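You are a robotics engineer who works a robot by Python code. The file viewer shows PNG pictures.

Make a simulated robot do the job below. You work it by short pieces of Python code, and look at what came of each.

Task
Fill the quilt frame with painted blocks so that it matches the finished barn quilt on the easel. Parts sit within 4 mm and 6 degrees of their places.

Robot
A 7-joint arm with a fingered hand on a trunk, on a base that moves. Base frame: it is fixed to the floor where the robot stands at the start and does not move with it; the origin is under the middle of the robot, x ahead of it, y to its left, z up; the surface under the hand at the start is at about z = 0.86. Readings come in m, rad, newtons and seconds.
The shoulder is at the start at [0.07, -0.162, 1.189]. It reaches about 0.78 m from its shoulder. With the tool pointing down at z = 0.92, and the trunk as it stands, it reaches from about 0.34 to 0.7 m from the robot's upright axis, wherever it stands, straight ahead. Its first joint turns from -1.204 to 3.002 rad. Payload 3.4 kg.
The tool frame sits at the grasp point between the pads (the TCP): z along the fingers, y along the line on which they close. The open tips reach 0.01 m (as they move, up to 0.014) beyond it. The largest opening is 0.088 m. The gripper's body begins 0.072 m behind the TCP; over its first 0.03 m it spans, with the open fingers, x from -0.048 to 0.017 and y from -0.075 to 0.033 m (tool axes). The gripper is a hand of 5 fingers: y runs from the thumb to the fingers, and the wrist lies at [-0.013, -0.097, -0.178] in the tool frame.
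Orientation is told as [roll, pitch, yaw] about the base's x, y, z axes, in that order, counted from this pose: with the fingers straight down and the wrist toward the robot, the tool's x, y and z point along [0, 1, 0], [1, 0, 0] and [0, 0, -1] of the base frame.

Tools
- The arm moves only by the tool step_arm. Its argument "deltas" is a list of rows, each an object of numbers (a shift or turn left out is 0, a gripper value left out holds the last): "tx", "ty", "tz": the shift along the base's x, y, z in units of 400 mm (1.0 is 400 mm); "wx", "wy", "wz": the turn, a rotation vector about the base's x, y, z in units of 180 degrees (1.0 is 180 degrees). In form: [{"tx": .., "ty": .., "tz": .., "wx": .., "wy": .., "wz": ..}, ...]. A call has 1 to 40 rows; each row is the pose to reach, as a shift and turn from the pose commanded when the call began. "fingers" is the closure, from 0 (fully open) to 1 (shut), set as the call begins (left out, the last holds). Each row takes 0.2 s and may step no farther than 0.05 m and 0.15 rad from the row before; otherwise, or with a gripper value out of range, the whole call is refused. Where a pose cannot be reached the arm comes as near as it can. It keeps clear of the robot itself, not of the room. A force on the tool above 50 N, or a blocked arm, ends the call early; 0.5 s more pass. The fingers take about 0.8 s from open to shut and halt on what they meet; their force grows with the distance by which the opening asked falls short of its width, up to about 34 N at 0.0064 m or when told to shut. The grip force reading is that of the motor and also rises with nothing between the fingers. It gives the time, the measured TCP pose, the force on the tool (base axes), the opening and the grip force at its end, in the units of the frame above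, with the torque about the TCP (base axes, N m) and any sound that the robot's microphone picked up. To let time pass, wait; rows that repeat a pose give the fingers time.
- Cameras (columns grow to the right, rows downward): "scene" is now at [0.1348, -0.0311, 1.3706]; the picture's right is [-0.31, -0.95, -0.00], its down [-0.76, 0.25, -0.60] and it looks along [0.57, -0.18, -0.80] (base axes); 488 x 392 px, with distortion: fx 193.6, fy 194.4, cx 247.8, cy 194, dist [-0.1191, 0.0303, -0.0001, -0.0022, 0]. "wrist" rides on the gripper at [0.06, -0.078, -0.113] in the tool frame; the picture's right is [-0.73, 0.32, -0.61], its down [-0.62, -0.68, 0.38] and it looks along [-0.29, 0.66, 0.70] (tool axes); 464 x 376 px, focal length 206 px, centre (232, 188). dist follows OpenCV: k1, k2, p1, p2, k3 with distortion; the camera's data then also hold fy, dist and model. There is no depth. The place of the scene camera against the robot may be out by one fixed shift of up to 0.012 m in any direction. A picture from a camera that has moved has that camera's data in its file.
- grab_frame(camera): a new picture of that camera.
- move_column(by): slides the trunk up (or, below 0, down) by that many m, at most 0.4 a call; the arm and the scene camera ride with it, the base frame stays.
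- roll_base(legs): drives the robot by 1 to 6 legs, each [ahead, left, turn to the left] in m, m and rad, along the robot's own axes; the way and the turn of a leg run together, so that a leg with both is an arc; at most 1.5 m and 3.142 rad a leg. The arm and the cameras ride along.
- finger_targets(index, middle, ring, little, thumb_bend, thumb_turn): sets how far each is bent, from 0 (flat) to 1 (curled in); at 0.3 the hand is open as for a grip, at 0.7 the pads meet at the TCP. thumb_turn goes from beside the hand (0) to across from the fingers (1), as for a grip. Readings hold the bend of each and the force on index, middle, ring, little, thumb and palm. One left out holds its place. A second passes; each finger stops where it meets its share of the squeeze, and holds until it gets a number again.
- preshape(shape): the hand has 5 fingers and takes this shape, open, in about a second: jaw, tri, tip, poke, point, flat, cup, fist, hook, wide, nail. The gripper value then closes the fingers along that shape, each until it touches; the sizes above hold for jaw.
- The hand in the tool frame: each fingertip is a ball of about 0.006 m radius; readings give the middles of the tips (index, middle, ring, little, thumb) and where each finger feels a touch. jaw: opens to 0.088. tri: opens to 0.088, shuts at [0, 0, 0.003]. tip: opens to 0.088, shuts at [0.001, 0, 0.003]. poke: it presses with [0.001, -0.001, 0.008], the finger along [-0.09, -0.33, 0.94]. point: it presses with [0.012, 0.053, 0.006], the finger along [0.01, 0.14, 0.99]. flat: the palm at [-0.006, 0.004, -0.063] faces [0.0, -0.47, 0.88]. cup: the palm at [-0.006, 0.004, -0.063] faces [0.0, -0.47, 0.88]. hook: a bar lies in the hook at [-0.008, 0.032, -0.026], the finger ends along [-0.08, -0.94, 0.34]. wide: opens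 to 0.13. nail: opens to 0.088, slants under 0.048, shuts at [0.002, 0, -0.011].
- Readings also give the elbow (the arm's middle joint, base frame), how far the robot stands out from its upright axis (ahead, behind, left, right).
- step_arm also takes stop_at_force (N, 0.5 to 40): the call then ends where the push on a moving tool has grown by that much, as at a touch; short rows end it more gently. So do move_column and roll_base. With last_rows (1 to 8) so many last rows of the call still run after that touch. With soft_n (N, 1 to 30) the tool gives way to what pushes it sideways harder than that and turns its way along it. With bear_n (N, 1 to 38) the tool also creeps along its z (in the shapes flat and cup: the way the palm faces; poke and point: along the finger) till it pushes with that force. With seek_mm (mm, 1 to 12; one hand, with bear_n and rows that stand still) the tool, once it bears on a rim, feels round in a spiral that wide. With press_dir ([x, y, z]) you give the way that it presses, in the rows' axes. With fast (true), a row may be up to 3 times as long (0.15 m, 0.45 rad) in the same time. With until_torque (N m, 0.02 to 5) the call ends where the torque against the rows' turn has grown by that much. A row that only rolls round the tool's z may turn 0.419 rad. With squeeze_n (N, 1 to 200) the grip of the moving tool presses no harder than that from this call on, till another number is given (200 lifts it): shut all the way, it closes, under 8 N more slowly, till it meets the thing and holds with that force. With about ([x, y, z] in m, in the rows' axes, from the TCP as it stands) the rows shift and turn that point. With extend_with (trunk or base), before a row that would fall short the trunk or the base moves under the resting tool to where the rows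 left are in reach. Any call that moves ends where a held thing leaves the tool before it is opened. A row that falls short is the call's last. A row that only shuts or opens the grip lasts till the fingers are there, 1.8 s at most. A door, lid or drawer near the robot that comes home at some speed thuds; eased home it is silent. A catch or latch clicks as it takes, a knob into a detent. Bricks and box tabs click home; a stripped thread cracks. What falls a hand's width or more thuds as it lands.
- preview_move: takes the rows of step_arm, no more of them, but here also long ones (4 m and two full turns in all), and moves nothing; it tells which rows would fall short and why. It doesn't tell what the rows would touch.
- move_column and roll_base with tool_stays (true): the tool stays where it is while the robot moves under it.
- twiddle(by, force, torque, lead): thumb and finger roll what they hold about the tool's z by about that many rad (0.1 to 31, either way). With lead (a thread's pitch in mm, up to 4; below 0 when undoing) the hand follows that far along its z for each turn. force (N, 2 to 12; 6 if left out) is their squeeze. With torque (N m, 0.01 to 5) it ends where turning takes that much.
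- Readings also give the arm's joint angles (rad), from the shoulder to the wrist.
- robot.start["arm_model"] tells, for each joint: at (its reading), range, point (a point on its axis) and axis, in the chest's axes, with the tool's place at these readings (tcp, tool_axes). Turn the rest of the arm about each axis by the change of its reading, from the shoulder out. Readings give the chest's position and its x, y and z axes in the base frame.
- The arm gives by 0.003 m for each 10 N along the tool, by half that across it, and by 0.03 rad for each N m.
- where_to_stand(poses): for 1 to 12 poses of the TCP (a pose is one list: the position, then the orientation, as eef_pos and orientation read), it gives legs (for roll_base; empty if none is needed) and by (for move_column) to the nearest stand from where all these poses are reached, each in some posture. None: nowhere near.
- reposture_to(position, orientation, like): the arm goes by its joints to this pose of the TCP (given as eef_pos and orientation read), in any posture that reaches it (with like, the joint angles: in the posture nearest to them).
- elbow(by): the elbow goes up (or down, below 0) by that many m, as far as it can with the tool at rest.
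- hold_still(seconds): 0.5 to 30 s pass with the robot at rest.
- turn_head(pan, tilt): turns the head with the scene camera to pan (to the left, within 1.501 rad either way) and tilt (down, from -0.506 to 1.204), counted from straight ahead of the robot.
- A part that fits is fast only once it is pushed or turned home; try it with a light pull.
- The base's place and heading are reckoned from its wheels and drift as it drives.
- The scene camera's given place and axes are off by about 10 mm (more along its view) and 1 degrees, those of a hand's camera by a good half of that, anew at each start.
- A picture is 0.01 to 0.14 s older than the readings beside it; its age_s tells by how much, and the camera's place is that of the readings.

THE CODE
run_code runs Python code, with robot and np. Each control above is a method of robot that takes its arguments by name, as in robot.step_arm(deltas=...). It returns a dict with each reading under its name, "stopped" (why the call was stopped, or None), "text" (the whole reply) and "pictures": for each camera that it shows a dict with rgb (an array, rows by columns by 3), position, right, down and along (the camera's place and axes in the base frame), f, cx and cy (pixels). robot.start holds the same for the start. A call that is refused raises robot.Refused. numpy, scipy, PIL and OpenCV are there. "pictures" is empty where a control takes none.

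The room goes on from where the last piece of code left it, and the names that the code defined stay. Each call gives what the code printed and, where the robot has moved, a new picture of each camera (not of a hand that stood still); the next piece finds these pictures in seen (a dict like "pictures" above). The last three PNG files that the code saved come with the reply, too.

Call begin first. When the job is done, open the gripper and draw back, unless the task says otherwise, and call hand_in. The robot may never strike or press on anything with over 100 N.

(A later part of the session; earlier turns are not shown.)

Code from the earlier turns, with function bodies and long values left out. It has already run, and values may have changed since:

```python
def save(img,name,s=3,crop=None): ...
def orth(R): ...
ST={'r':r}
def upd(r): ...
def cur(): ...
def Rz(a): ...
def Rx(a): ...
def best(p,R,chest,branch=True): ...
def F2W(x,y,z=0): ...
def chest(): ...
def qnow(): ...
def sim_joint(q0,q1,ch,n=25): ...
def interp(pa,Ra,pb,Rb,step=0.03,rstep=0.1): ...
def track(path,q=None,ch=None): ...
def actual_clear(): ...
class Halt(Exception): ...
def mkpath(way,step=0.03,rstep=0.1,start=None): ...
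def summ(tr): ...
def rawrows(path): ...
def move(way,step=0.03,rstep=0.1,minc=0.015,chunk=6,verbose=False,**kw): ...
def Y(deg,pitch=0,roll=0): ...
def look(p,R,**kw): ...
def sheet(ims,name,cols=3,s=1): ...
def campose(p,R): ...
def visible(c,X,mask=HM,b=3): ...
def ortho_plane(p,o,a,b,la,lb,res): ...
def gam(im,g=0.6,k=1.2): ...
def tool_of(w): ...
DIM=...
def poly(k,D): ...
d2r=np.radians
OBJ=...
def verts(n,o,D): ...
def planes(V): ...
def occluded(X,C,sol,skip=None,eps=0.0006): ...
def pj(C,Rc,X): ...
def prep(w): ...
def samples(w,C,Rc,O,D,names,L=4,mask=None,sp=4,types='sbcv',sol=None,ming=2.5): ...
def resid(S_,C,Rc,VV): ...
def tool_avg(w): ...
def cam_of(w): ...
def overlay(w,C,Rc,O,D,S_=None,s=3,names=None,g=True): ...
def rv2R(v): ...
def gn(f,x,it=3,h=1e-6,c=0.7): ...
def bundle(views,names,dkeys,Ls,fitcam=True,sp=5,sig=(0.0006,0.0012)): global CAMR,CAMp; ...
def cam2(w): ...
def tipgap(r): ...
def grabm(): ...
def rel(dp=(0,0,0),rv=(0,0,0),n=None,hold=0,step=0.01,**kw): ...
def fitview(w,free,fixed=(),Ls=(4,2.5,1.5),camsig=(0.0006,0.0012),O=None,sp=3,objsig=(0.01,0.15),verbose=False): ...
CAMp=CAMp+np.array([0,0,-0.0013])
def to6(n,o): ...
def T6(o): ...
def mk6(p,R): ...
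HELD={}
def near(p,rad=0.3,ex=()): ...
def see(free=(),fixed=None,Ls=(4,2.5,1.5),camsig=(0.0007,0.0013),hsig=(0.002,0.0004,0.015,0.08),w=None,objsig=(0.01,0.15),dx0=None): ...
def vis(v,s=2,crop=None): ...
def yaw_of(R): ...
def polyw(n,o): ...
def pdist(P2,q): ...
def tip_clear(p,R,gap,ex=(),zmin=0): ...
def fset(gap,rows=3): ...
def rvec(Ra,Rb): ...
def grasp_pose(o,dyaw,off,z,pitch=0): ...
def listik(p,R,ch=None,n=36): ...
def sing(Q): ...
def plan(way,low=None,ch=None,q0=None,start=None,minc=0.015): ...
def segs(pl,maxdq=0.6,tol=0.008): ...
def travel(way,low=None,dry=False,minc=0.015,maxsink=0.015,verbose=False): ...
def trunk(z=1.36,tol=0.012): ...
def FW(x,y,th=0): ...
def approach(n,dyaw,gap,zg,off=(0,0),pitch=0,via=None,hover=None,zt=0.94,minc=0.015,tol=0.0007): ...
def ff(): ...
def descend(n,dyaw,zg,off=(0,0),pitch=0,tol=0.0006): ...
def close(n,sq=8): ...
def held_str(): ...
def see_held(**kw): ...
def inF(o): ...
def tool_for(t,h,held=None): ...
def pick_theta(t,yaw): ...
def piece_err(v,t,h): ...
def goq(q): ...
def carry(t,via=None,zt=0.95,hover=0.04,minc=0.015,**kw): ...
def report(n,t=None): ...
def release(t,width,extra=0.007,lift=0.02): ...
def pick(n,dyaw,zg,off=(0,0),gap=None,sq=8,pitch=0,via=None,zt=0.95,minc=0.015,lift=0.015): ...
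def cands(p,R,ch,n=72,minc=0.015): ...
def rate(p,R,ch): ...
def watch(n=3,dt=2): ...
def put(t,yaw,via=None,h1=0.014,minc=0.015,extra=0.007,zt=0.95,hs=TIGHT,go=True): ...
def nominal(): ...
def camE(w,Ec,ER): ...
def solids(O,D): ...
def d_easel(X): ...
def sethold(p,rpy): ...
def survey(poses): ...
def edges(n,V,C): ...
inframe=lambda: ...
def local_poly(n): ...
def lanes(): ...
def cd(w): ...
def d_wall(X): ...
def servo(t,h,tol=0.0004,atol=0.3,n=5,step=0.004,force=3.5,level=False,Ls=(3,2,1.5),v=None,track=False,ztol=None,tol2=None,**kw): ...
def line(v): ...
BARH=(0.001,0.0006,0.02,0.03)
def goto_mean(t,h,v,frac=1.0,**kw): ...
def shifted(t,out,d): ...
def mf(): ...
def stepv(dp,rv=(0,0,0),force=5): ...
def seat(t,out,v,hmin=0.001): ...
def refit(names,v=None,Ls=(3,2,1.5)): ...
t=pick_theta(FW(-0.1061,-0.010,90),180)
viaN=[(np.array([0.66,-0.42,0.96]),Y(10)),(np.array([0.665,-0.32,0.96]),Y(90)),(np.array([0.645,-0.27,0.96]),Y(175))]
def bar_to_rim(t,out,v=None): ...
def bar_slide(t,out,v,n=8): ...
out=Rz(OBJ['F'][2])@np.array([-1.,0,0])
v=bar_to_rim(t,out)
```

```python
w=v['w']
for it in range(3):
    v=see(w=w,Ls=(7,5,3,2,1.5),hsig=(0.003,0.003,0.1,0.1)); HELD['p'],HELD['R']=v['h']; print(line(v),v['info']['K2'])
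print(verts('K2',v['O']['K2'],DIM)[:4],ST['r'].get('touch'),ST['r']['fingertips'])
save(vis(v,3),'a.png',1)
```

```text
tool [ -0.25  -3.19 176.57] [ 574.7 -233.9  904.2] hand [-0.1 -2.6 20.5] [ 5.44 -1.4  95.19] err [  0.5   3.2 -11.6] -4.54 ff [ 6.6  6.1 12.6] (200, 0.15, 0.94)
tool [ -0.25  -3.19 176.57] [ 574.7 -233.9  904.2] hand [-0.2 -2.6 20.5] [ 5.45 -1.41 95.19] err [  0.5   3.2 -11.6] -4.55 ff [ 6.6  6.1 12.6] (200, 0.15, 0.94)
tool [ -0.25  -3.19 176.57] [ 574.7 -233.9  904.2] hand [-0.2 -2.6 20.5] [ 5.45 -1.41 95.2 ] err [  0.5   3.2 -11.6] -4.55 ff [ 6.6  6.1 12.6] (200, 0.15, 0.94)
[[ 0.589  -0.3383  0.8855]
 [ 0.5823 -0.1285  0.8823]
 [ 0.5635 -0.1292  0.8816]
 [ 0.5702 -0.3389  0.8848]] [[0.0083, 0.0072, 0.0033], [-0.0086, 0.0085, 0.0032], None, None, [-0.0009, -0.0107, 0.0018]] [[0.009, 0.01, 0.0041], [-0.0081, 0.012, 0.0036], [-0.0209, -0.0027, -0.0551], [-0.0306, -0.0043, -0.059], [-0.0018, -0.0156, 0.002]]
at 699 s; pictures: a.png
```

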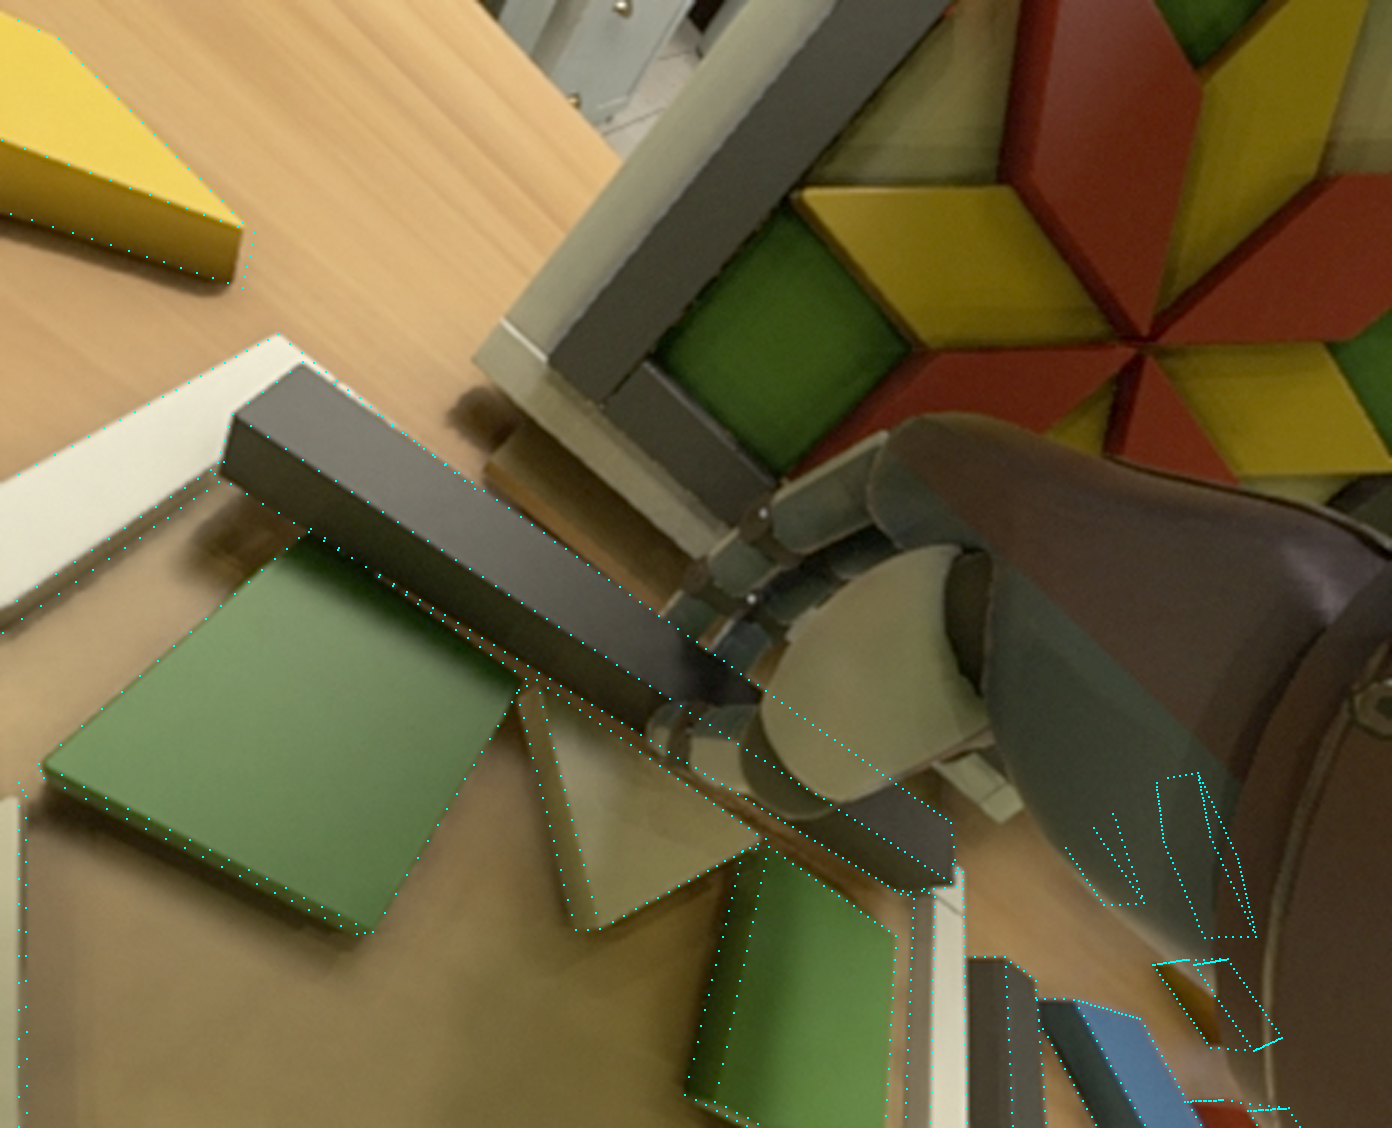

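```python
sethold([-0.1,-2.4,20.6],[4.9,-0.2,91.5]); BARH=(0.0015,0.001,0.03,0.06); BL=(7,5,3,2,1.5)
def stepv(dp,rv=(0,0,0),force=5,Ls=BL):
    r=rel(dp,rv,n=2,hold=2,stop_at_force=force); F=mf(); v=see(hsig=BARH,Ls=Ls)
    dp_,da,po,tilt=piece_err(v,ST['t'],0); t=ST['t']
    print(f"  err {(Rz(-t[2])@dp_*1000).round(1)} yaw {np.degrees(da):.2f} tilt {np.degrees(Rz(-t[2])[:2,:2]@tilt).round(1)} hand {(v['h'][0]*1000).round(1)} F {F.round(1)} {ff()} {v['info'][HELD['n']]} {r['stopped']}")
    v['F']=F; v['hh']=-dp_[2]; v['da']=da; v['dp']=dp_; return v
v=stepv(np.array([0,0,0.0035])+out*0.0005)
v=stepv((0,0,-0.001))
```

```text
err [  0.    4.2 -13.7] yaw -1.30 tilt [ 2.3 -0.5] hand [-0.1 -2.4 20.6] F [-0.5 -0.1 -0.2] [ 7.3  5.2 12.5] (213, 0.11, 0.96) None
  err [  0.2   3.6 -13.1] yaw -3.67 tilt [1.8 0.2] hand [-0.  -2.8 20.6] F [-0.1 -0.  -0.6] [ 6.8  5.4 12.2] (209, 0.12, 0.97) None
at 703 s; pictures: scene, wrist
```

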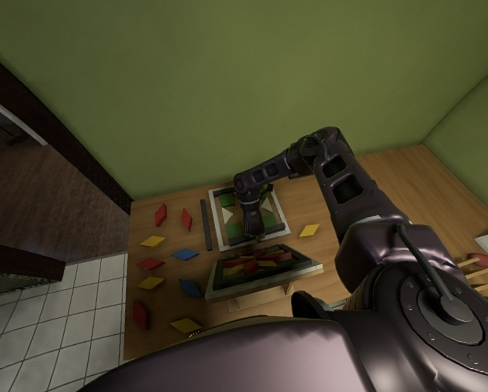

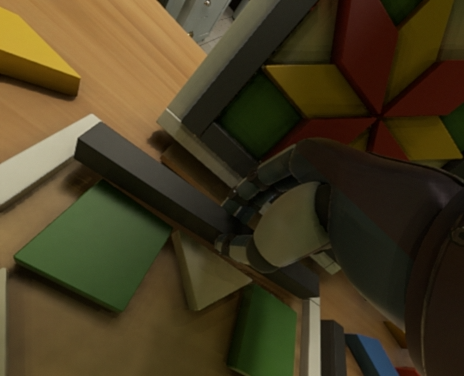

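```python
v=stepv(out*0.002,(0,0,d2r(-2.2)))
v=stepv((0,0,-(v['hh']-0.0095)))
for k in range(4):
    if v['F'][2]>1.0: break
    v=stepv((0,0,-0.0007))
save(vis(v,2),'a.png',1)
```

```text
err [  0.3   5.7 -13.2] yaw 0.50 tilt [ 1.2 -1. ] hand [ 0.3 -2.7 20.7] F [-0.2 -0.  -0.4] [ 7.3  4.9 12.1] (215, 0.15, 0.92) None
  err [ -0.8   6.2 -10.3] yaw 0.65 tilt [ 1.5 -0.4] hand [ 0.4 -2.8 20.8] F [0.5 0.3 1.7] [ 7.   5.  12.4] (214, 0.1, 0.96) None
at 706 s; pictures: scene, wrist, a.png
```

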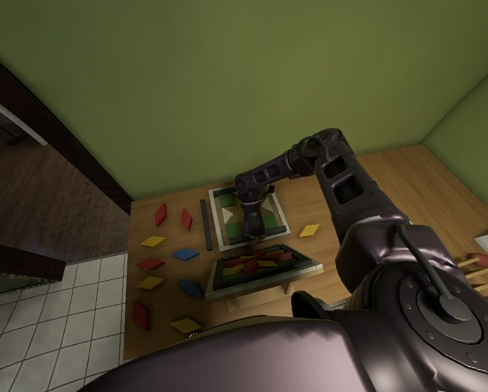

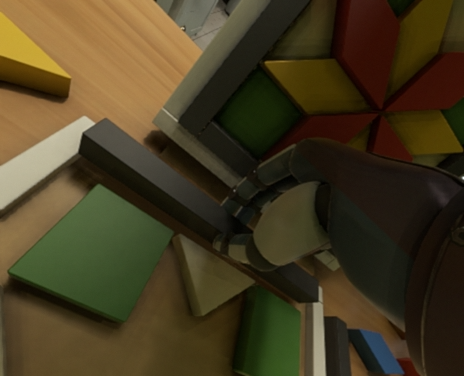

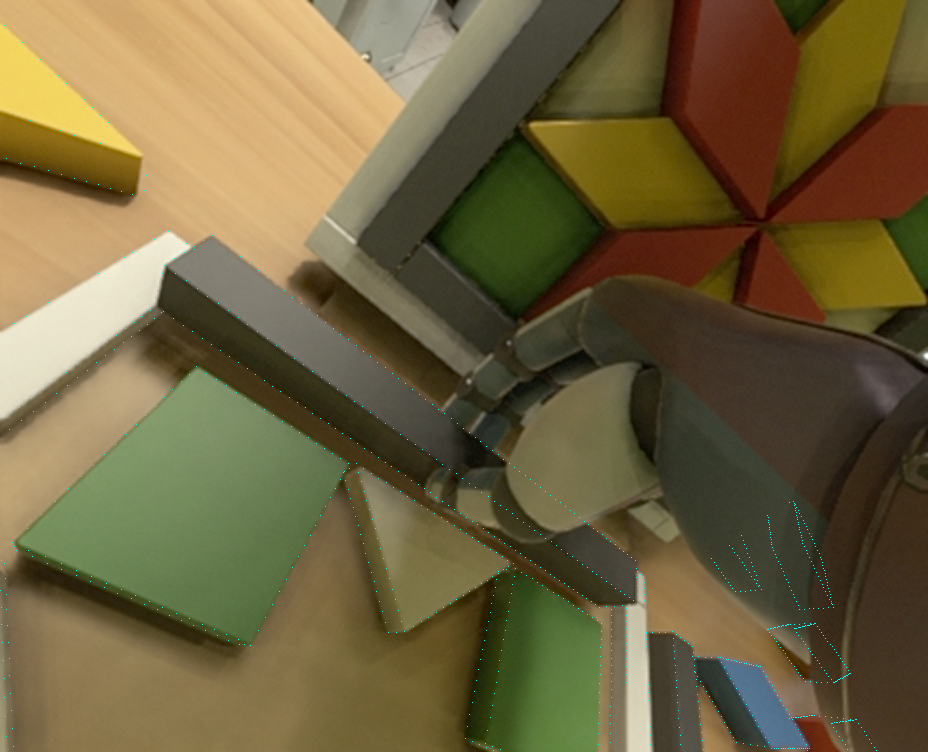

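```python
def bar_slide(t,out,v,n=12,lim=0.0035):
    along=np.cross([0,0,1],out); h0=v['hh']
    for k in range(n):
        if v['hh']<min(h0-0.0018,0.008): break
        dp=piece_err(v,t,0)[0]
        if dp@out>lim: print('far in, not sunk'); break
        dz=float(np.clip((v['F'][2]-1.8)*0.0003,-0.001,0.0006))
        v=stepv(-out*(0.0015 if dp@out<-0.003 else 0.0009)+[0,0,dz]+along*np.clip(dp@along,-0.0007,0.0007)*(abs(dp@along)>0.0005),(0,0,0.5*v['da']*(abs(v['da'])>0.015)))
    return v
v=bar_slide(t,out,v); save(vis(v,3),'a.png',1)
```

```text
err [  0.3   5.  -10.2] yaw 0.47 tilt [ 0.1 -0.4] hand [ 0.6 -2.3 20.9] F [-0.8 -0.8  1.7] [ 7.2  5.3 12.1] (215, 0.08, 0.98) None
  err [  1.    4.5 -10. ] yaw 0.51 tilt [-0.5 -0.4] hand [ 0.7 -2.  20.7] F [-0.7 -1.4  3.8] [ 7.8  5.8 12.8] (214, 0.08, 0.97) None
  err [  1.1   1.9 -10.3] yaw -0.83 tilt [ 0.4 -0.4] hand [ 0.1 -2.3 20.7] F [0.  0.  1.3] [ 7.   5.9 12.7] (206, 0.1, 0.96) None
  err [  0.1   0.9 -10.3] yaw 0.80 tilt [ 1.  -0.5] hand [-0.  -2.3 20.7] F [0.2 0.1 1.7] [ 7.2  5.3 12.8] (202, 0.09, 0.93) None
  err [  0.1   0.9 -10.2] yaw 0.83 tilt [ 0.7 -0.4] hand [ 0.1 -2.3 20.6] F [0.4 0.1 0.9] [ 6.7  5.8 13. ] (207, 0.1, 0.92) None
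  err [ -0.5  -0.6 -10.4] yaw 0.60 tilt [ 0.7 -0.9] hand [ 0.  -2.3 20.6] F [-0.3 -0.  -0.5] [ 6.7  6.1 12.7] (203, 0.1, 0.94) None
  err [-0.4 -1.8 -8.6] yaw 0.60 tilt [ 1.  -1.3] hand [-0.2 -2.4 20.6] F [-0.3  2.  -0.4] [ 6.9  6.3 12.8] (157, 0.09, 0.87) None
  err [-0.5 -2.8 -7.7] yaw 1.30 tilt [ 1.1 -1.5] hand [-0.1 -2.3 20.7] F [0.1 3.3 0.4] [ 7.2  6.2 12.7] (148, 0.1, 0.93) None
at 721 s; pictures: scene, wrist, a.png
```

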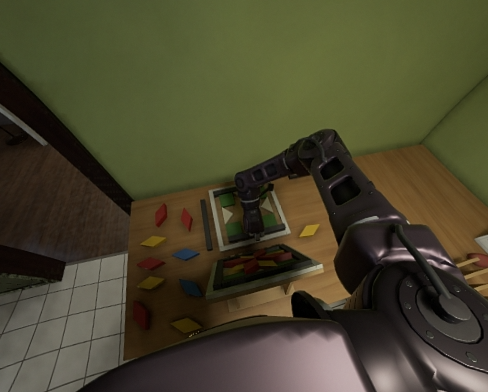

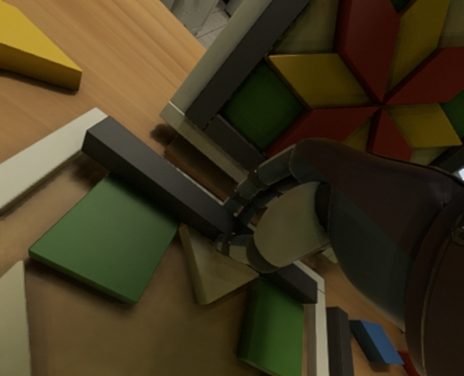

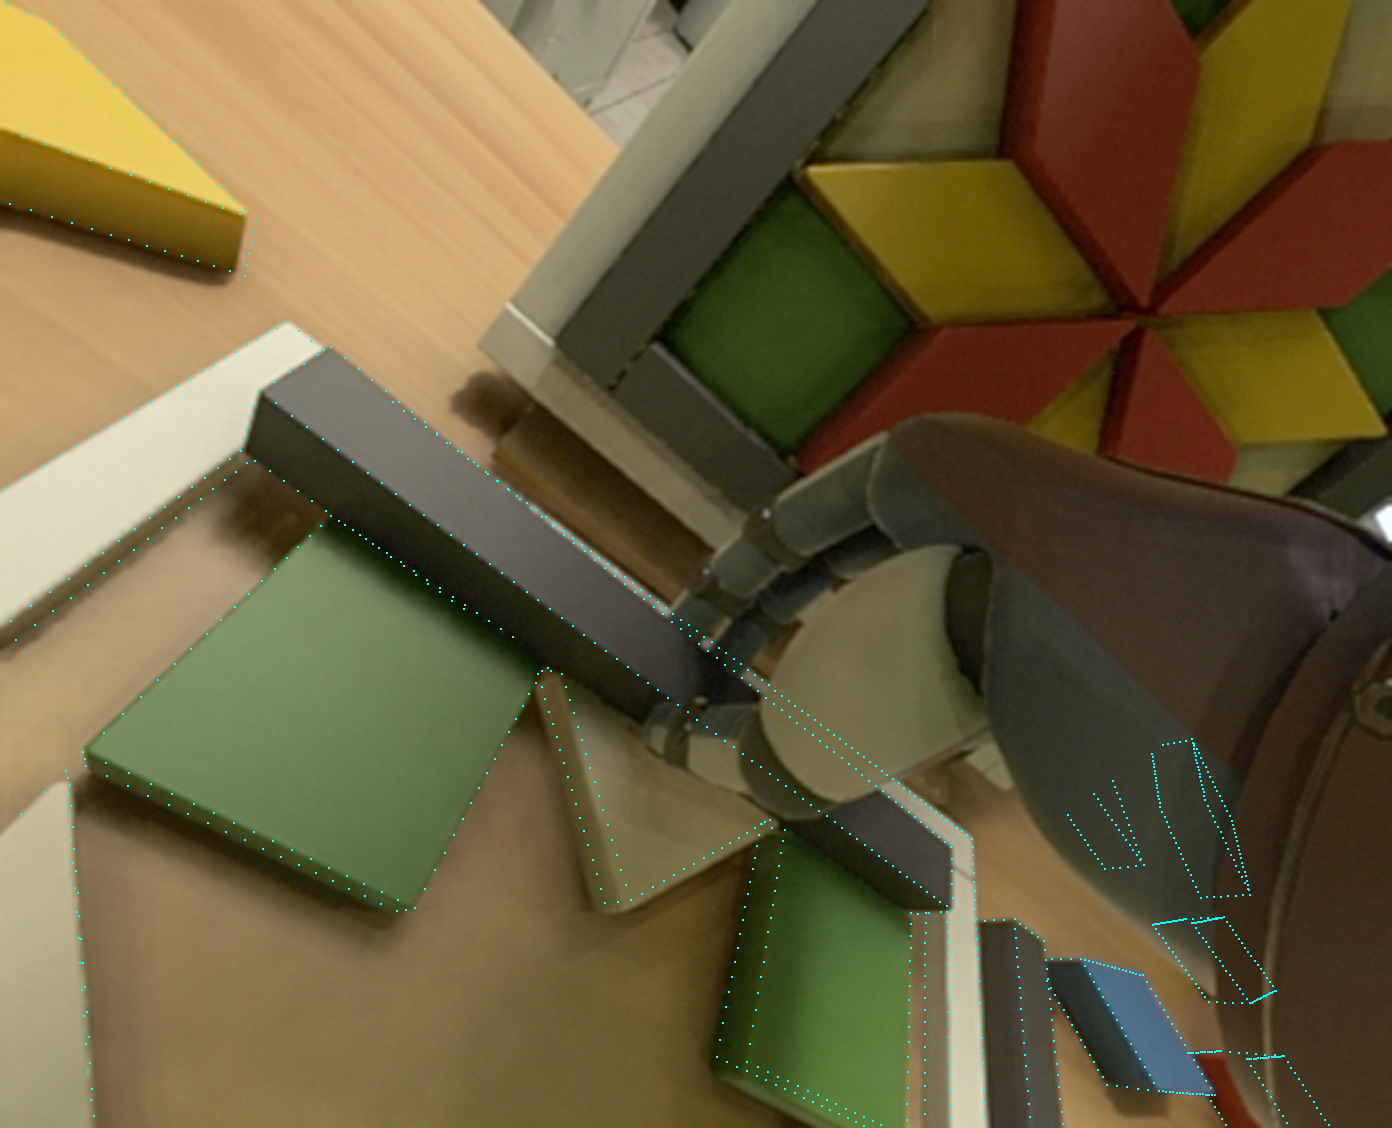

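```python
left=Rz(OBJ['F'][2])@np.array([0,1.,0])
v=stepv(left*0.0014+[0,0,-0.0025])
v=stepv(out*0.0015+[0,0,-0.0015],(0,0,d2r(0.6)))
for k in range(4):
    if v['F'][2]>0.8 or v['hh']<0.0012: break
    v=stepv(out*(0.0006 if -v['F']@out<0.4 else 0)+[0,0,-0.001])
if v['F'][2]>1.0: v=stepv((0,0,0.0004+0.0003*v['F'][2]))
v=release(t,0.019,0.006); v=refit(['K2','G1','G2','T1'],v,Ls=(4,3,2,1.5)); save(vis(v,3),'a.png',1)
```

```text
err [ 0.9 -3.6 -5.9] yaw 1.01 tilt [ 1.3 -0.8] hand [ 0.2 -2.3 21. ] F [ 0.   0.1 -0.5] [ 6.6  6.3 13. ] (150, 0.09, 0.97) None
  err [ 1.6 -2.6 -4.6] yaw 0.70 tilt [1.2 0.8] hand [-0.3 -2.7 20.9] F [ 0.1  0.1 -0.4] [ 5.8  6.6 12.4] (149, 0.09, 0.96) None
  err [ 1.4 -1.9 -2.9] yaw 0.59 tilt [1.1 0.9] hand [-0.3 -2.7 20.9] F [-0.1  0.2 -0.4] [ 5.8  6.8 12.7] (144, 0.09, 0.95) None
  err [ 0.1 -1.  -1.6] yaw 0.55 tilt [1.6 0.2] hand [-0.2 -3.  20.6] F [-0.1  0.2 -0.3] [ 5.8  6.7 12.6] (139, 0.09, 0.96) None
  err [-0.  -0.4 -1.2] yaw 0.26 tilt [2.2 0.1] hand [-0.4 -3.1 20.6] F [ 0.6 -0.1  0.4] [ 6.   6.4 13.6] (141, 0.09, 0.97) None
  err [ 0.8 -0.1 -1.2] yaw 0.06 tilt [2.1 0.1] hand [-0.6 -3.1 20.7] F [-0.   0.1 -0.1] [ 5.7  6.3 13.9] (140, 0.1, 0.96) stopped in row 4: the force on the tool changed by as much as was asked; the commanded pose now lies on the row's line, as far along as the tool got
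 released K2: in frame [-106.9  -10. ] err [-0.79 -0.02] mm -0.01 deg (144, 0.29, 0.93) [0.  0.  2.9] [-1.7, 0.0, 2.9]
 lifted None K2: in frame [-106.7  -10.1] err [-0.64 -0.07] mm -0.00 deg (135, 0.28, 0.94)
   K2: in frame [-106.7  -10.1] err [-0.63 -0.15] mm 0.00 deg (137, 0.29, 0.96)
   G1: in frame [-66.6 -68.7] err [ 1.5  -0.88] mm -1.31 deg (92, 0.15, 0.9)
   G2: in frame [-66.7  67.1] err [ 1.35 -0.7 ] mm -1.66 deg (57, 0.14, 0.79)
   T1: in frame [-79.6   1. ] err [-3.09  1.04] mm -1.30 deg (26, 0.09, 0.96)
at 736 s; pictures: scene, wrist, a.png
```

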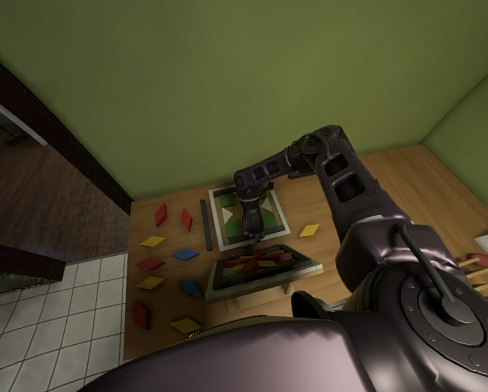

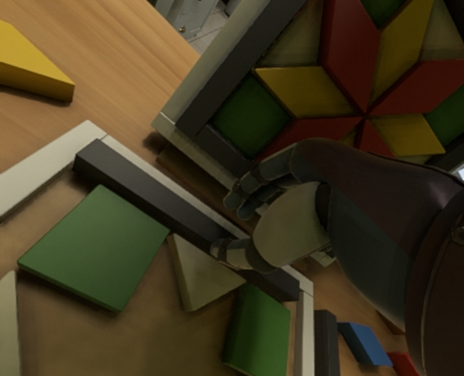

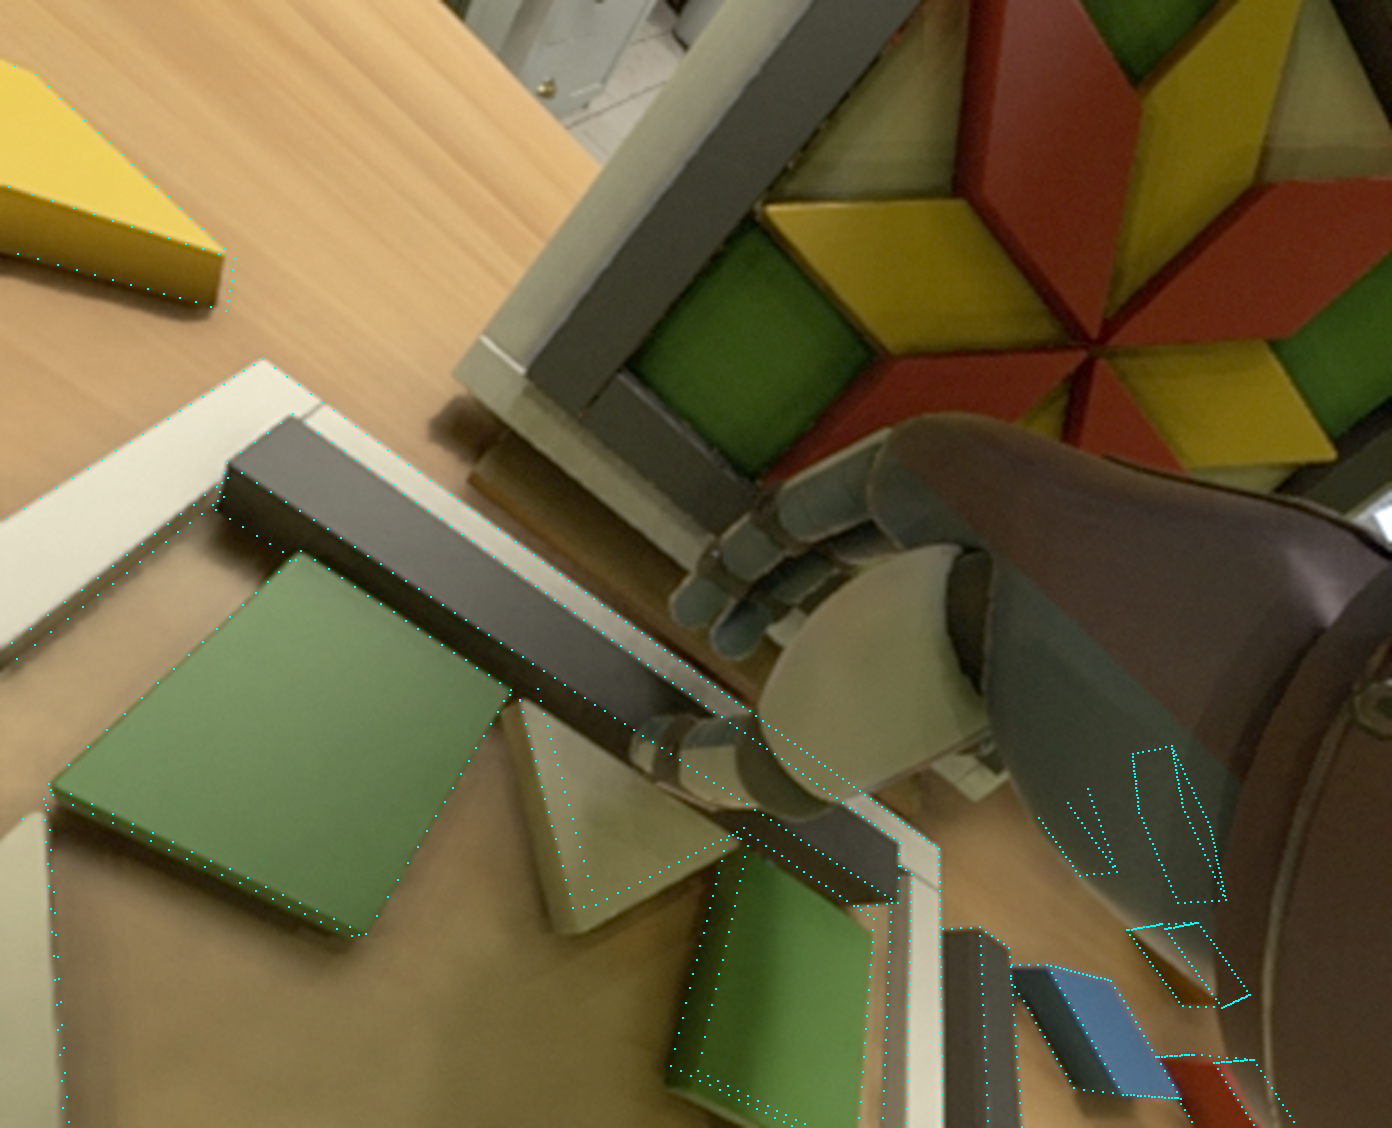

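```python
def score(v,n):
    i=v['info'].get(n); return 0 if i is None else i[0]*i[2]*(1-i[1])
def robust(n,ws,rng=0.004,angs=(0,)):
    """multi-start planar fit of one block over views whose camera is already fitted"""
    best_=None; cams=[cam2(w) for w in ws]; o0=OBJ[n].copy()
    sol=solids({k:o for k,o in OBJ.items() if k!=n and (k=='F' or DIM['h'+k[0]]>DIM['h'+n[0]]+0.003)},DIM)
    for dx_,dy_,da in [(a,b,c) for a in (0,-rng,rng) for b in (0,-rng,rng) for c in angs]:
        O={n:o0+[dx_,dy_,da]}
        for L in (4,2.5,1.5):
            S2=[samples(w,*c,O,DIM,[n],L=L,sol=sol,types='sc') for w,c in zip(ws,cams)]; ok=[(s,c) for s,c in zip(S2,cams) if s is not None and len(s['t'])]
            if not ok: break
            def f(x):
                VV={n:verts(n,x,DIM)}; r_=np.concatenate([resid(s,*c,VV)*np.sqrt(s['w']) for s,c in ok]); return np.r_[r_,(x-o0)/[0.02,0.02,0.3]],len(r_)
            O[n],H=gn(f,O[n],2,c=L/3)
        if not ok: continue
        VV={n:verts(n,O[n],DIM)}; sc=sum((s['w']*(abs(resid(s,*c,VV))<0.5)).sum() for s,c in ok)
        if best_ is None or sc>best_[0]: best_=(sc,O[n])
    OBJ[n]=best_[1]; return best_[0]
def camfit(w,fixed):
    v=see(w=w,fixed=fixed); p,R=tool_avg(w); w['dx']=np.r_[v['C']-(p+R@CAMp),rvec(R,v['R'])]; return v
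pc,Rc=cur(); travel([(pc+[0.02,0,0.04],Rc),(np.array([0.63,-0.21,0.96]),Y(150,0.05))]); fset(0.02)
SP=[((0.63,-0.21,0.97),Y(130,0.1)),((0.68,-0.16,0.96),Y(90,0.3)),((0.68,-0.25,0.96),Y(45,0.35)),((0.72,-0.31,0.95),Y(10,0.3)),((0.745,-0.25,0.95),Y(0,0.35))]
SV=survey(SP)
DIM.update(zt=0.8587,ff=0.8707,hG=0.012,hT=0.012,hY=0.020,hB=0.020,hR=0.0276,hK=0.0205,ft=0.8803)
for w in SV: camfit(w,['F','K1','R2','K4','K3','K2'])
for n in ('T1','G1','G2'): print(n,robust(n,SV),report(n))
SS,rs,sd=bundle(SV,['F']+inframe(),['ft','hG','hT','hK'],[2,1.5,1.5],fitcam=False,sp=3)
print({k:round(float(v)*1000,2) for k,v in DIM.items()},OBJ['F'])
for n in inframe(): print(report(n))
sheet([overlay(w,*cam2(w),OBJ,DIM,s=2)[:,:700] for w in SV[:4]],'a.png',2)
```

```text
T1 188.0 T1: in frame [-73.2  -0.4] err [ 3.27 -0.38] mm -1.13 deg
G1 182.23026 G1: in frame [-66.4 -68.5] err [ 1.67 -0.67] mm -1.16 deg
G2 136.48221 G2: in frame [-63.2  67. ] err [ 4.9  -0.81] mm -2.09 deg
2 4849 mad 0.115
1.5 4793 mad 0.11
1.5 4783 mad 0.111
{'sq': 54.8, 'tri': 54.6, 'dia': 54.72, 'bl': 209.92, 'bw': 18.8, 'hG': 11.28, 'hT': 11.36, 'hY': 20.0, 'hR': 27.6, 'hB': 20.0, 'hK': 19.89, 'fo': 264.4, 'fi': 232.4, 'ft': 879.6, 'ff': 870.7, 'zt': 858.7} [ 0.6861 -0.2296 -0.0464]
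G1: in frame [-66.5 -68.5] err [ 1.92 -0.84] mm -1.22 deg
G2: in frame [-63.2  67.1] err [ 5.11 -0.9 ] mm -1.98 deg
G3: in frame [67.3 67.5] err [ 0.01 -0.41] mm -0.11 deg
G4: in frame [ 66.2 -69. ] err [-1.21 -1.09] mm -0.67 deg
T1: in frame [-73.3  -0.3] err [ 3.44 -0.44] mm -1.11 deg
T2: in frame [74.9 -1.1] err [-0.53 -1.18] mm -0.42 deg
T3: in frame [  0.8 -76.4] err [ 1.37 -0.5 ] mm -0.54 deg
T4: in frame [ 0.4 75. ] err [ 0.88 -1.14] mm -2.46 deg
K2: in frame [-106.7  -10. ] err [-0.37 -0.16] mm -0.08 deg
K3: in frame [104.5   9.3] err [-1.31 -0.74] mm -0.19 deg
at 749 s; pictures: scene, wrist, a.png
```

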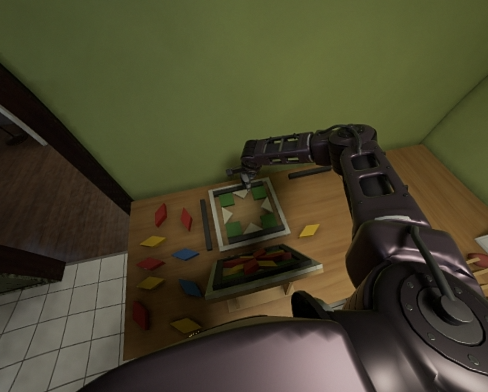

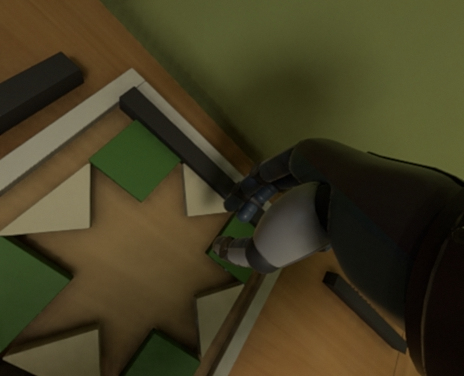

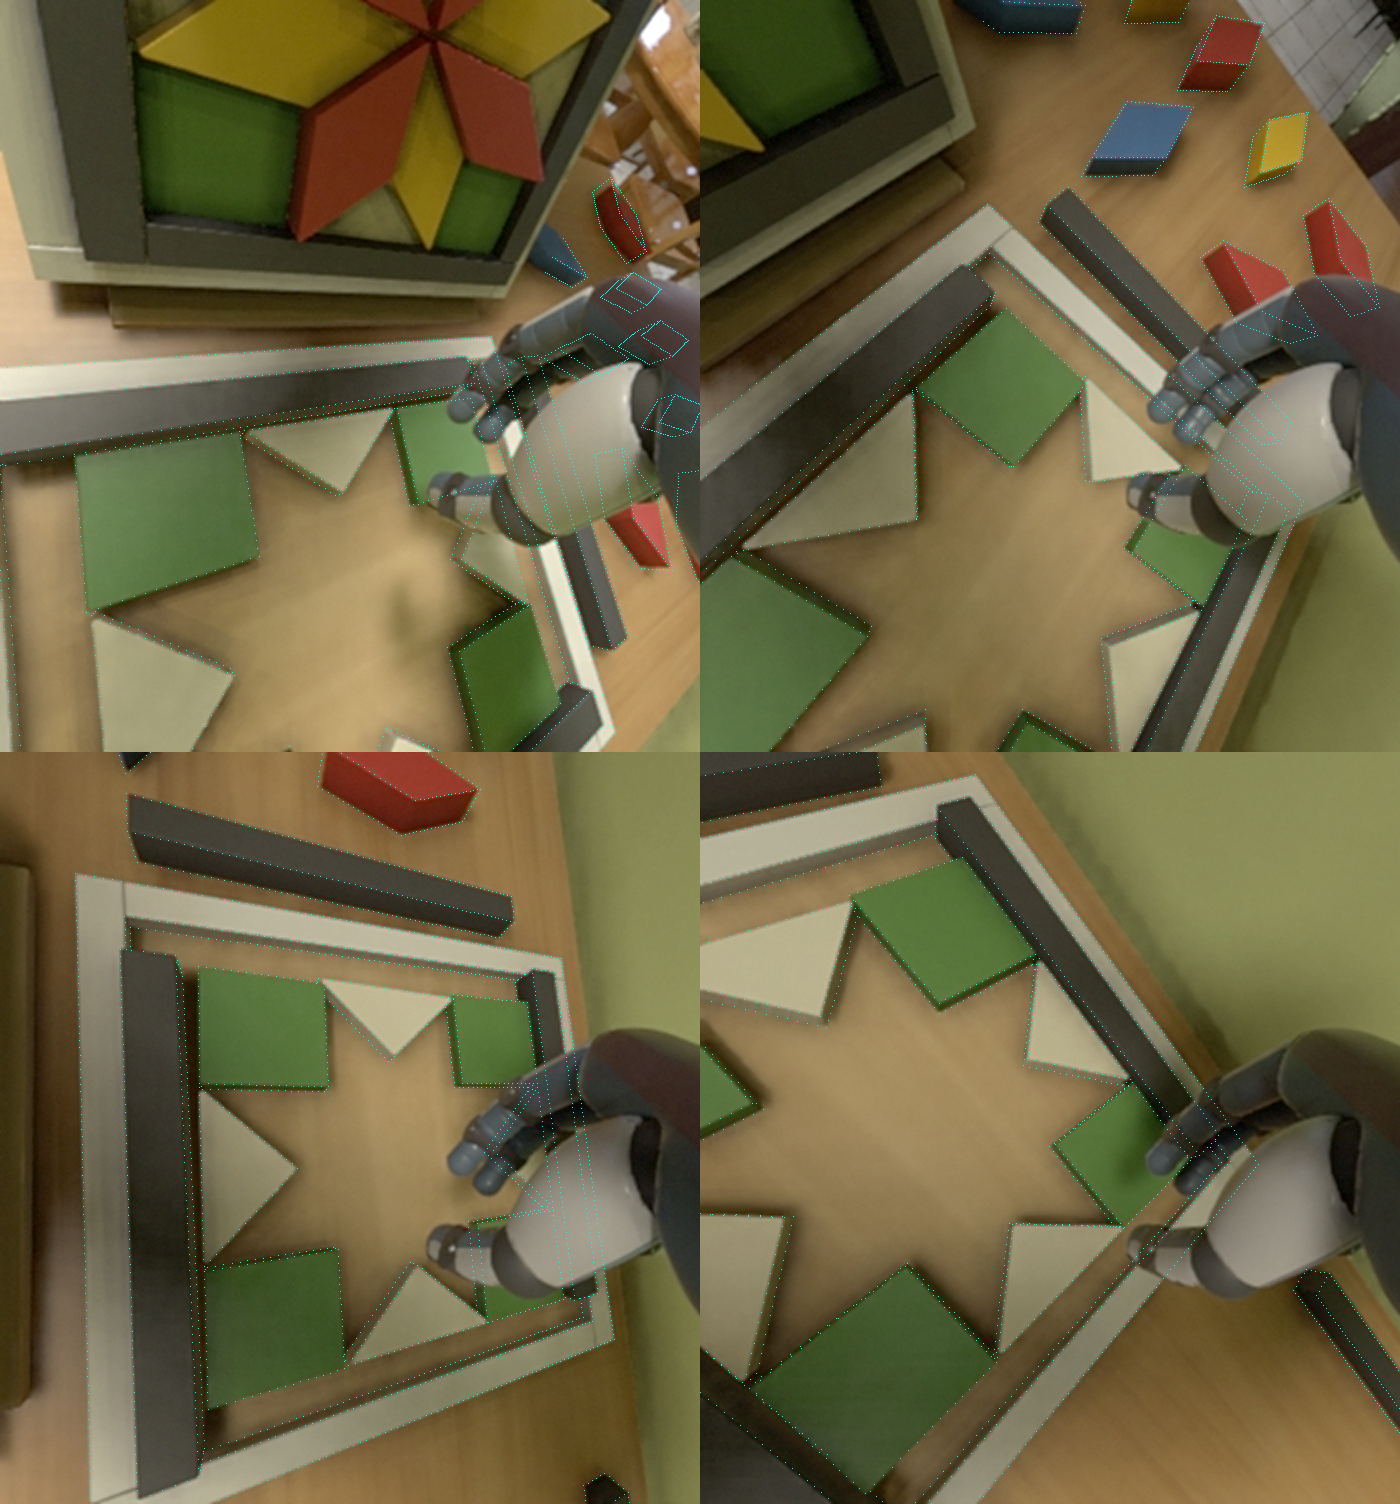

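```python
DIM.update(zt=0.8592,ff=0.871,hG=0.0114,hT=0.0114,hY=0.0195,hB=0.0195,hR=0.027,hK=0.020,ft=0.880)
def tipgap(r):
    ft=np.array(r['fingertips']); return ((ft[0,1]+ft[1,1])/2 if r['shape']=='tri' else ft[0,1])-ft[4,1]-0.012
pc,Rc=cur(); travel([(np.array([0.72,-0.25,0.97]),Y(10,0.0))])
r=upd(robot.preshape(shape='tip'))
pick('K1',90,0.8782,gap=0.027,sq=10,lift=0.012,off=(0,0.001)); print(qnow(),chest(),actual_clear())
ST['t']=pick_theta(FW(-0.010,0.1061,0),90)
for k in range(6):
    r=rel((0,0,0.003*(-1)**k),hold=2,n=1); v=see(hsig=BARH,Ls=BL); print(line(v))
save(vis(v,2),'a.png',1)
```

```text
appr K1 (177, 0.09, 0.99) [  0.1   0.2 -55.8] [ 0.12  0.03 -0.11]
 appr K1 (205, 0.11, 1.0) [-0.3  0.2  1.1] [ 0.02 -0.01 -0.12]
 appr K1 (205, 0.15, 0.97) [-0.6 -0.8 -0.3] [ 0.06 -0.02 -0.12]
 appr K1 (208, 0.18, 0.99) [0.5 0.3 0.3] [-0.04 -0.05  0.39]
 down None [ 0.6846 -0.0628  0.8788] [0. 0. 0.] [-0.3, 0.4, 0.2] [0. 0.]
 down None [ 0.6844 -0.0636  0.8785] [0.  0.1 0. ] [-0.4, -0.3, 0.4] [-0.  -0.1]
 closed 0.0128 0.0145 9.7 [9.5 0.1 9.5] [0.6, -0.5, 1.0] moved [-0.5  0.8] 0.2 (205, 0.11, 0.97) [[-0.0003, 0.0085, 0.004], None, None, None, [0.0001, -0.0102, 0.0018]]
 held0 p=[-0.4  0.1 19.1] rpy=[ -0.1  -0.1 -89.9]
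 held1 p=[-0.5 -0.4 18.9] rpy=[ -1.6  -0.1 -89.7] (216, 0.1, 1.0) [9.4 0.1 9.3]
 ** shifted in hand 0.0005323307598026055 0.025871061397861588
[ 0.923  0.351 -1.552  1.171  1.62  -0.679 -0.935] [ 0.22   -0.0914  1.3663] (np.float64(0.0757352888938296), np.float64(0.10044290063504394), np.float64(0.11646283072123291))
tool [ 0.14 -0.09 86.22] [684.7 -63.1 892.6] hand [-1.8 -2.3 17.1] [ -3.56   1.62 -88.47] err [ -2.6 -57.7  -4.5] -0.46 ff [9.5 0.1 9.3]
tool [ 0.11 -0.06 86.21] [685.  -63.  890.2] hand [-0.5 -0.5 18.9] [ -2.09  -0.11 -89.77] err [ -1.6 -59.7  -0.2] 0.90 ff [9.3 0.  9.3]
tool [ 0.12 -0.05 86.28] [684.9 -62.7 893.7] hand [-0.6 -0.6 18.8] [ -2.22   0.03 -89.67] err [ -1.6 -59.9  -3.9] 0.72 ff [9.5 0.  9.3]
tool [ 0.15 -0.1  86.21] [684.  -63.5 891.3] hand [-2.2 -3.  16.4] [ -4.31   2.2  -88.01] err [ -2.3 -56.6  -3.9] -0.95 ff [9.4 0.  9.3]
tool [ 0.1  -0.04 86.25] [684.3 -62.5 892.8] hand [-0.7 -0.7 18.7] [ -2.43   0.15 -89.59] err [ -1.  -60.   -3.1] 0.67 ff [9.3 0.  9.3]
tool [ 0.09 -0.08 86.19] [683.9 -62.9 889.8] hand [-0.5 -0.4 18.9] [ -1.83  -0.12 -89.77] err [ -0.5 -59.9   0.2] 0.92 ff [9.5 0.  9.3]
at 773 s; pictures: scene, wrist, pick.png, a.png
```

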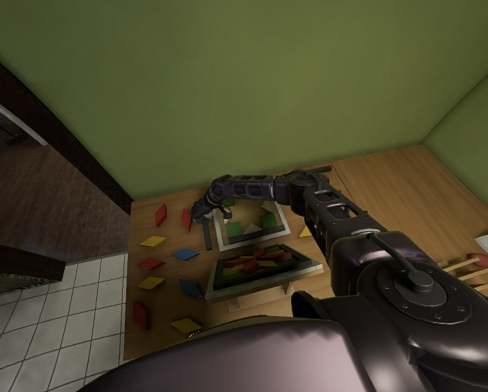

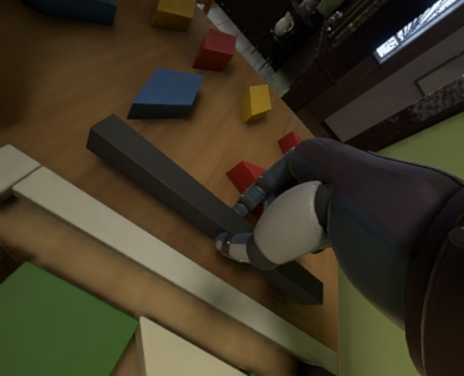

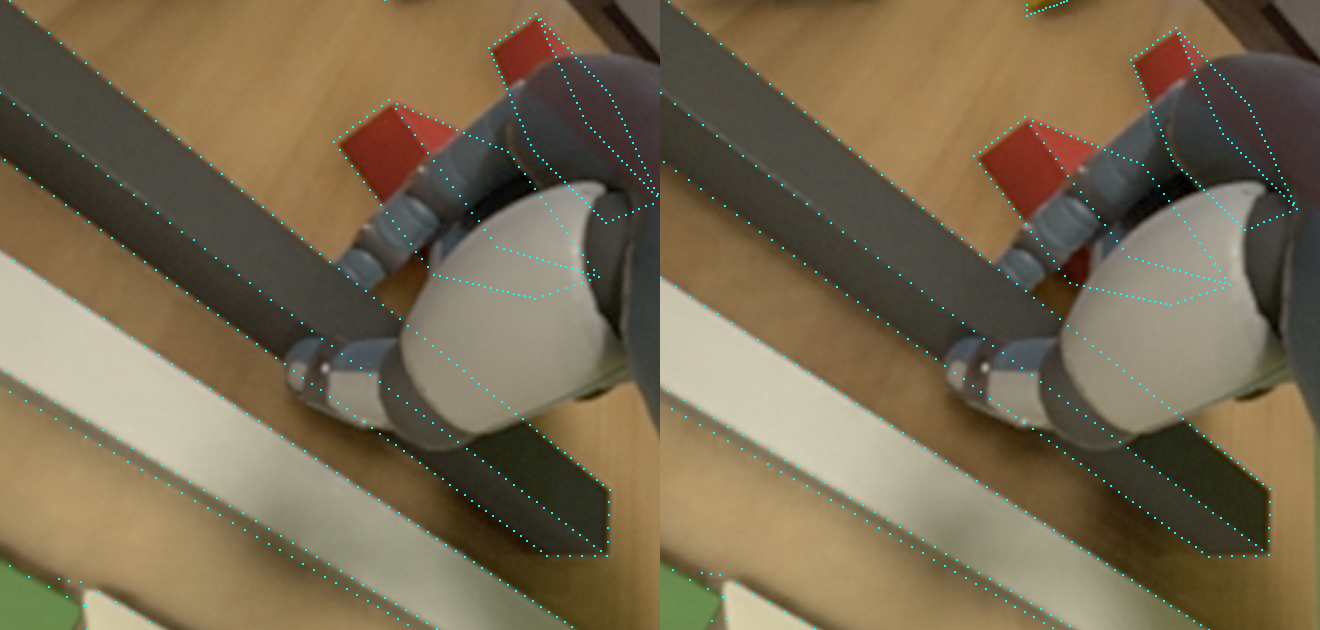

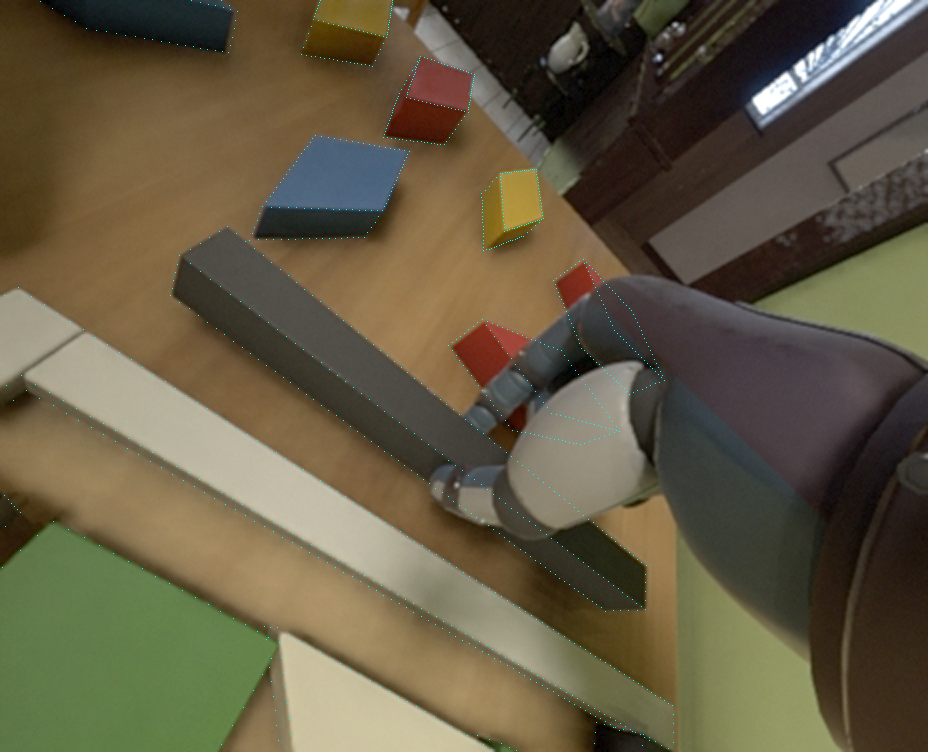

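```python
sethold([-0.5,-0.5,18.9],[-1.5,0,-89.7]); BARH=(0.001,0.0006,0.03,0.015); BL=(3.5,2.5,1.5)
def stepv(dp,rv=(0,0,0),force=5,Ls=None,fixed=None):
    r=rel(dp,rv,n=max(2,int(np.linalg.norm(dp)/0.004)),hold=2,stop_at_force=force); F=mf(); v=see(hsig=BARH,Ls=Ls or BL,fixed=fixed or ST.get('fixed'))
    dp_,da,po,tilt=piece_err(v,ST['t'],0); t=ST['t']
    print(f"  err {(Rz(-t[2])@dp_*1000).round(1)} yaw {np.degrees(da):.2f} tilt {np.degrees(Rz(-t[2])[:2,:2]@tilt).round(1)} hand {(v['h'][0]*1000).round(1)} F {F.round(1)} {ff()} {v['info'][HELD['n']]} {r['stopped']}")
    v['F']=F; v['hh']=-dp_[2]; v['da']=da; v['dp']=dp_; v['tilt']=tilt; v['po']=po; return v
def toward(v,t,h,level=True,gain=1.0):
    dp,da,po,tilt=piece_err(v,t,h); rv=np.r_[-tilt*(np.abs(tilt)>0.008)*0.8 if level else (0,0),da*(abs(da)>0.004)]
    return stepv((dp-np.cross(rv,po-v['p']))*gain,rv)
def hover_at(v,t,h,tol=0.0007,atol=0.4,n=6,level=True):
    for k in range(n):
        dp,da,po,tilt=piece_err(v,t,h)
        if np.abs(dp[:2]).max()<tol and abs(dp[2])<0.001 and abs(da)<d2r(atol): break
        v=toward(v,t,h,level)
        if v['F'][2]>1.2: print('  touching'); break
    return v
t=ST['t']; FR=Rz(OBJ['F'][2]); out=FR@np.array([0,1.,0]); cor=FR@np.array([-1.,0,0])
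carry(t,zt=0.94); ST['fixed']=None
v=see(hsig=BARH,Ls=BL); print(line(v))
t1=shifted(shifted(t,out,0.002),cor,0.0025)
v=hover_at(v,t1,0.025,tol=0.001); v=hover_at(v,t1,0.0135)
v=stepv((0,0,-(v['hh']-0.0098)))
for k in range(4):
    if v['F'][2]>0.9: break
    v=stepv((0,0,-0.0007))
save(vis(v,2),'a.png',1)
```

```text
tool [ 0.19 -1.63 86.94] [ 680.2 -123.4  939.6] hand [ 0.2 -0.3 19.1] [ -1.24   0.3  -88.84] err [  1.    0.1 -49.5] -0.76 ff [10.  0. 10.]
  err [  1.8  -0.3 -24.9] yaw -0.19 tilt [0.7 0.5] hand [ 0.  -0.4 19.1] F [ 0.2  0.  -0.6] [10.  0. 10.] (187, 0.08, 0.99) None
  err [  3.2  -2.3 -26.3] yaw 2.62 tilt [0.2 1.1] hand [ 0.5 -0.6 18.8] F [ 0.3  0.5 -0.2] [9.8 0.  9.9] (204, 0.11, 0.91) None
  err [  3.2  -1.9 -24.7] yaw -1.88 tilt [-0.1 -0.7] hand [ 0.3 -0.6 18.9] F [ 0.3 -0.1 -0.6] [10.   0.   9.9] (212, 0.13, 0.98) None
  err [  2.7  -2.3 -24.9] yaw 0.66 tilt [-0.6  0.1] hand [ 0.6 -0.6 19. ] F [-0.  -0.1 -0.4] [10.   0.1  9.9] (198, 0.12, 0.97) None
  err [  2.   -1.8 -24.7] yaw 0.14 tilt [0.4 0.2] hand [ 0.4 -0.5 19. ] F [ 0.1 -0.  -0.3] [ 9.9  0.  10. ] (199, 0.1, 0.99) None
  err [  2.8  -2.2 -12.9] yaw 0.20 tilt [0.  0.1] hand [ 0.5 -0.5 19. ] F [ 0.1 -0.1 -0.5] [9.9 0.  9.8] (185, 0.11, 0.99) None
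  err [  2.6  -2.6 -10. ] yaw 0.32 tilt [-0.5 -0.1] hand [ 0.6 -0.5 19.1] F [ 0.  -0.2 -0.5] [10.  0. 10.] (179, 0.12, 0.99) None
  err [  2.5  -2.6 -10.2] yaw 0.23 tilt [-0.1  0. ] hand [ 0.5 -0.7 18.8] F [ 0.  -0.6  0.9] [ 9.8  0.1 10.2] (180, 0.09, 1.0) None
at 791 s; pictures: scene, wrist, a.png
```

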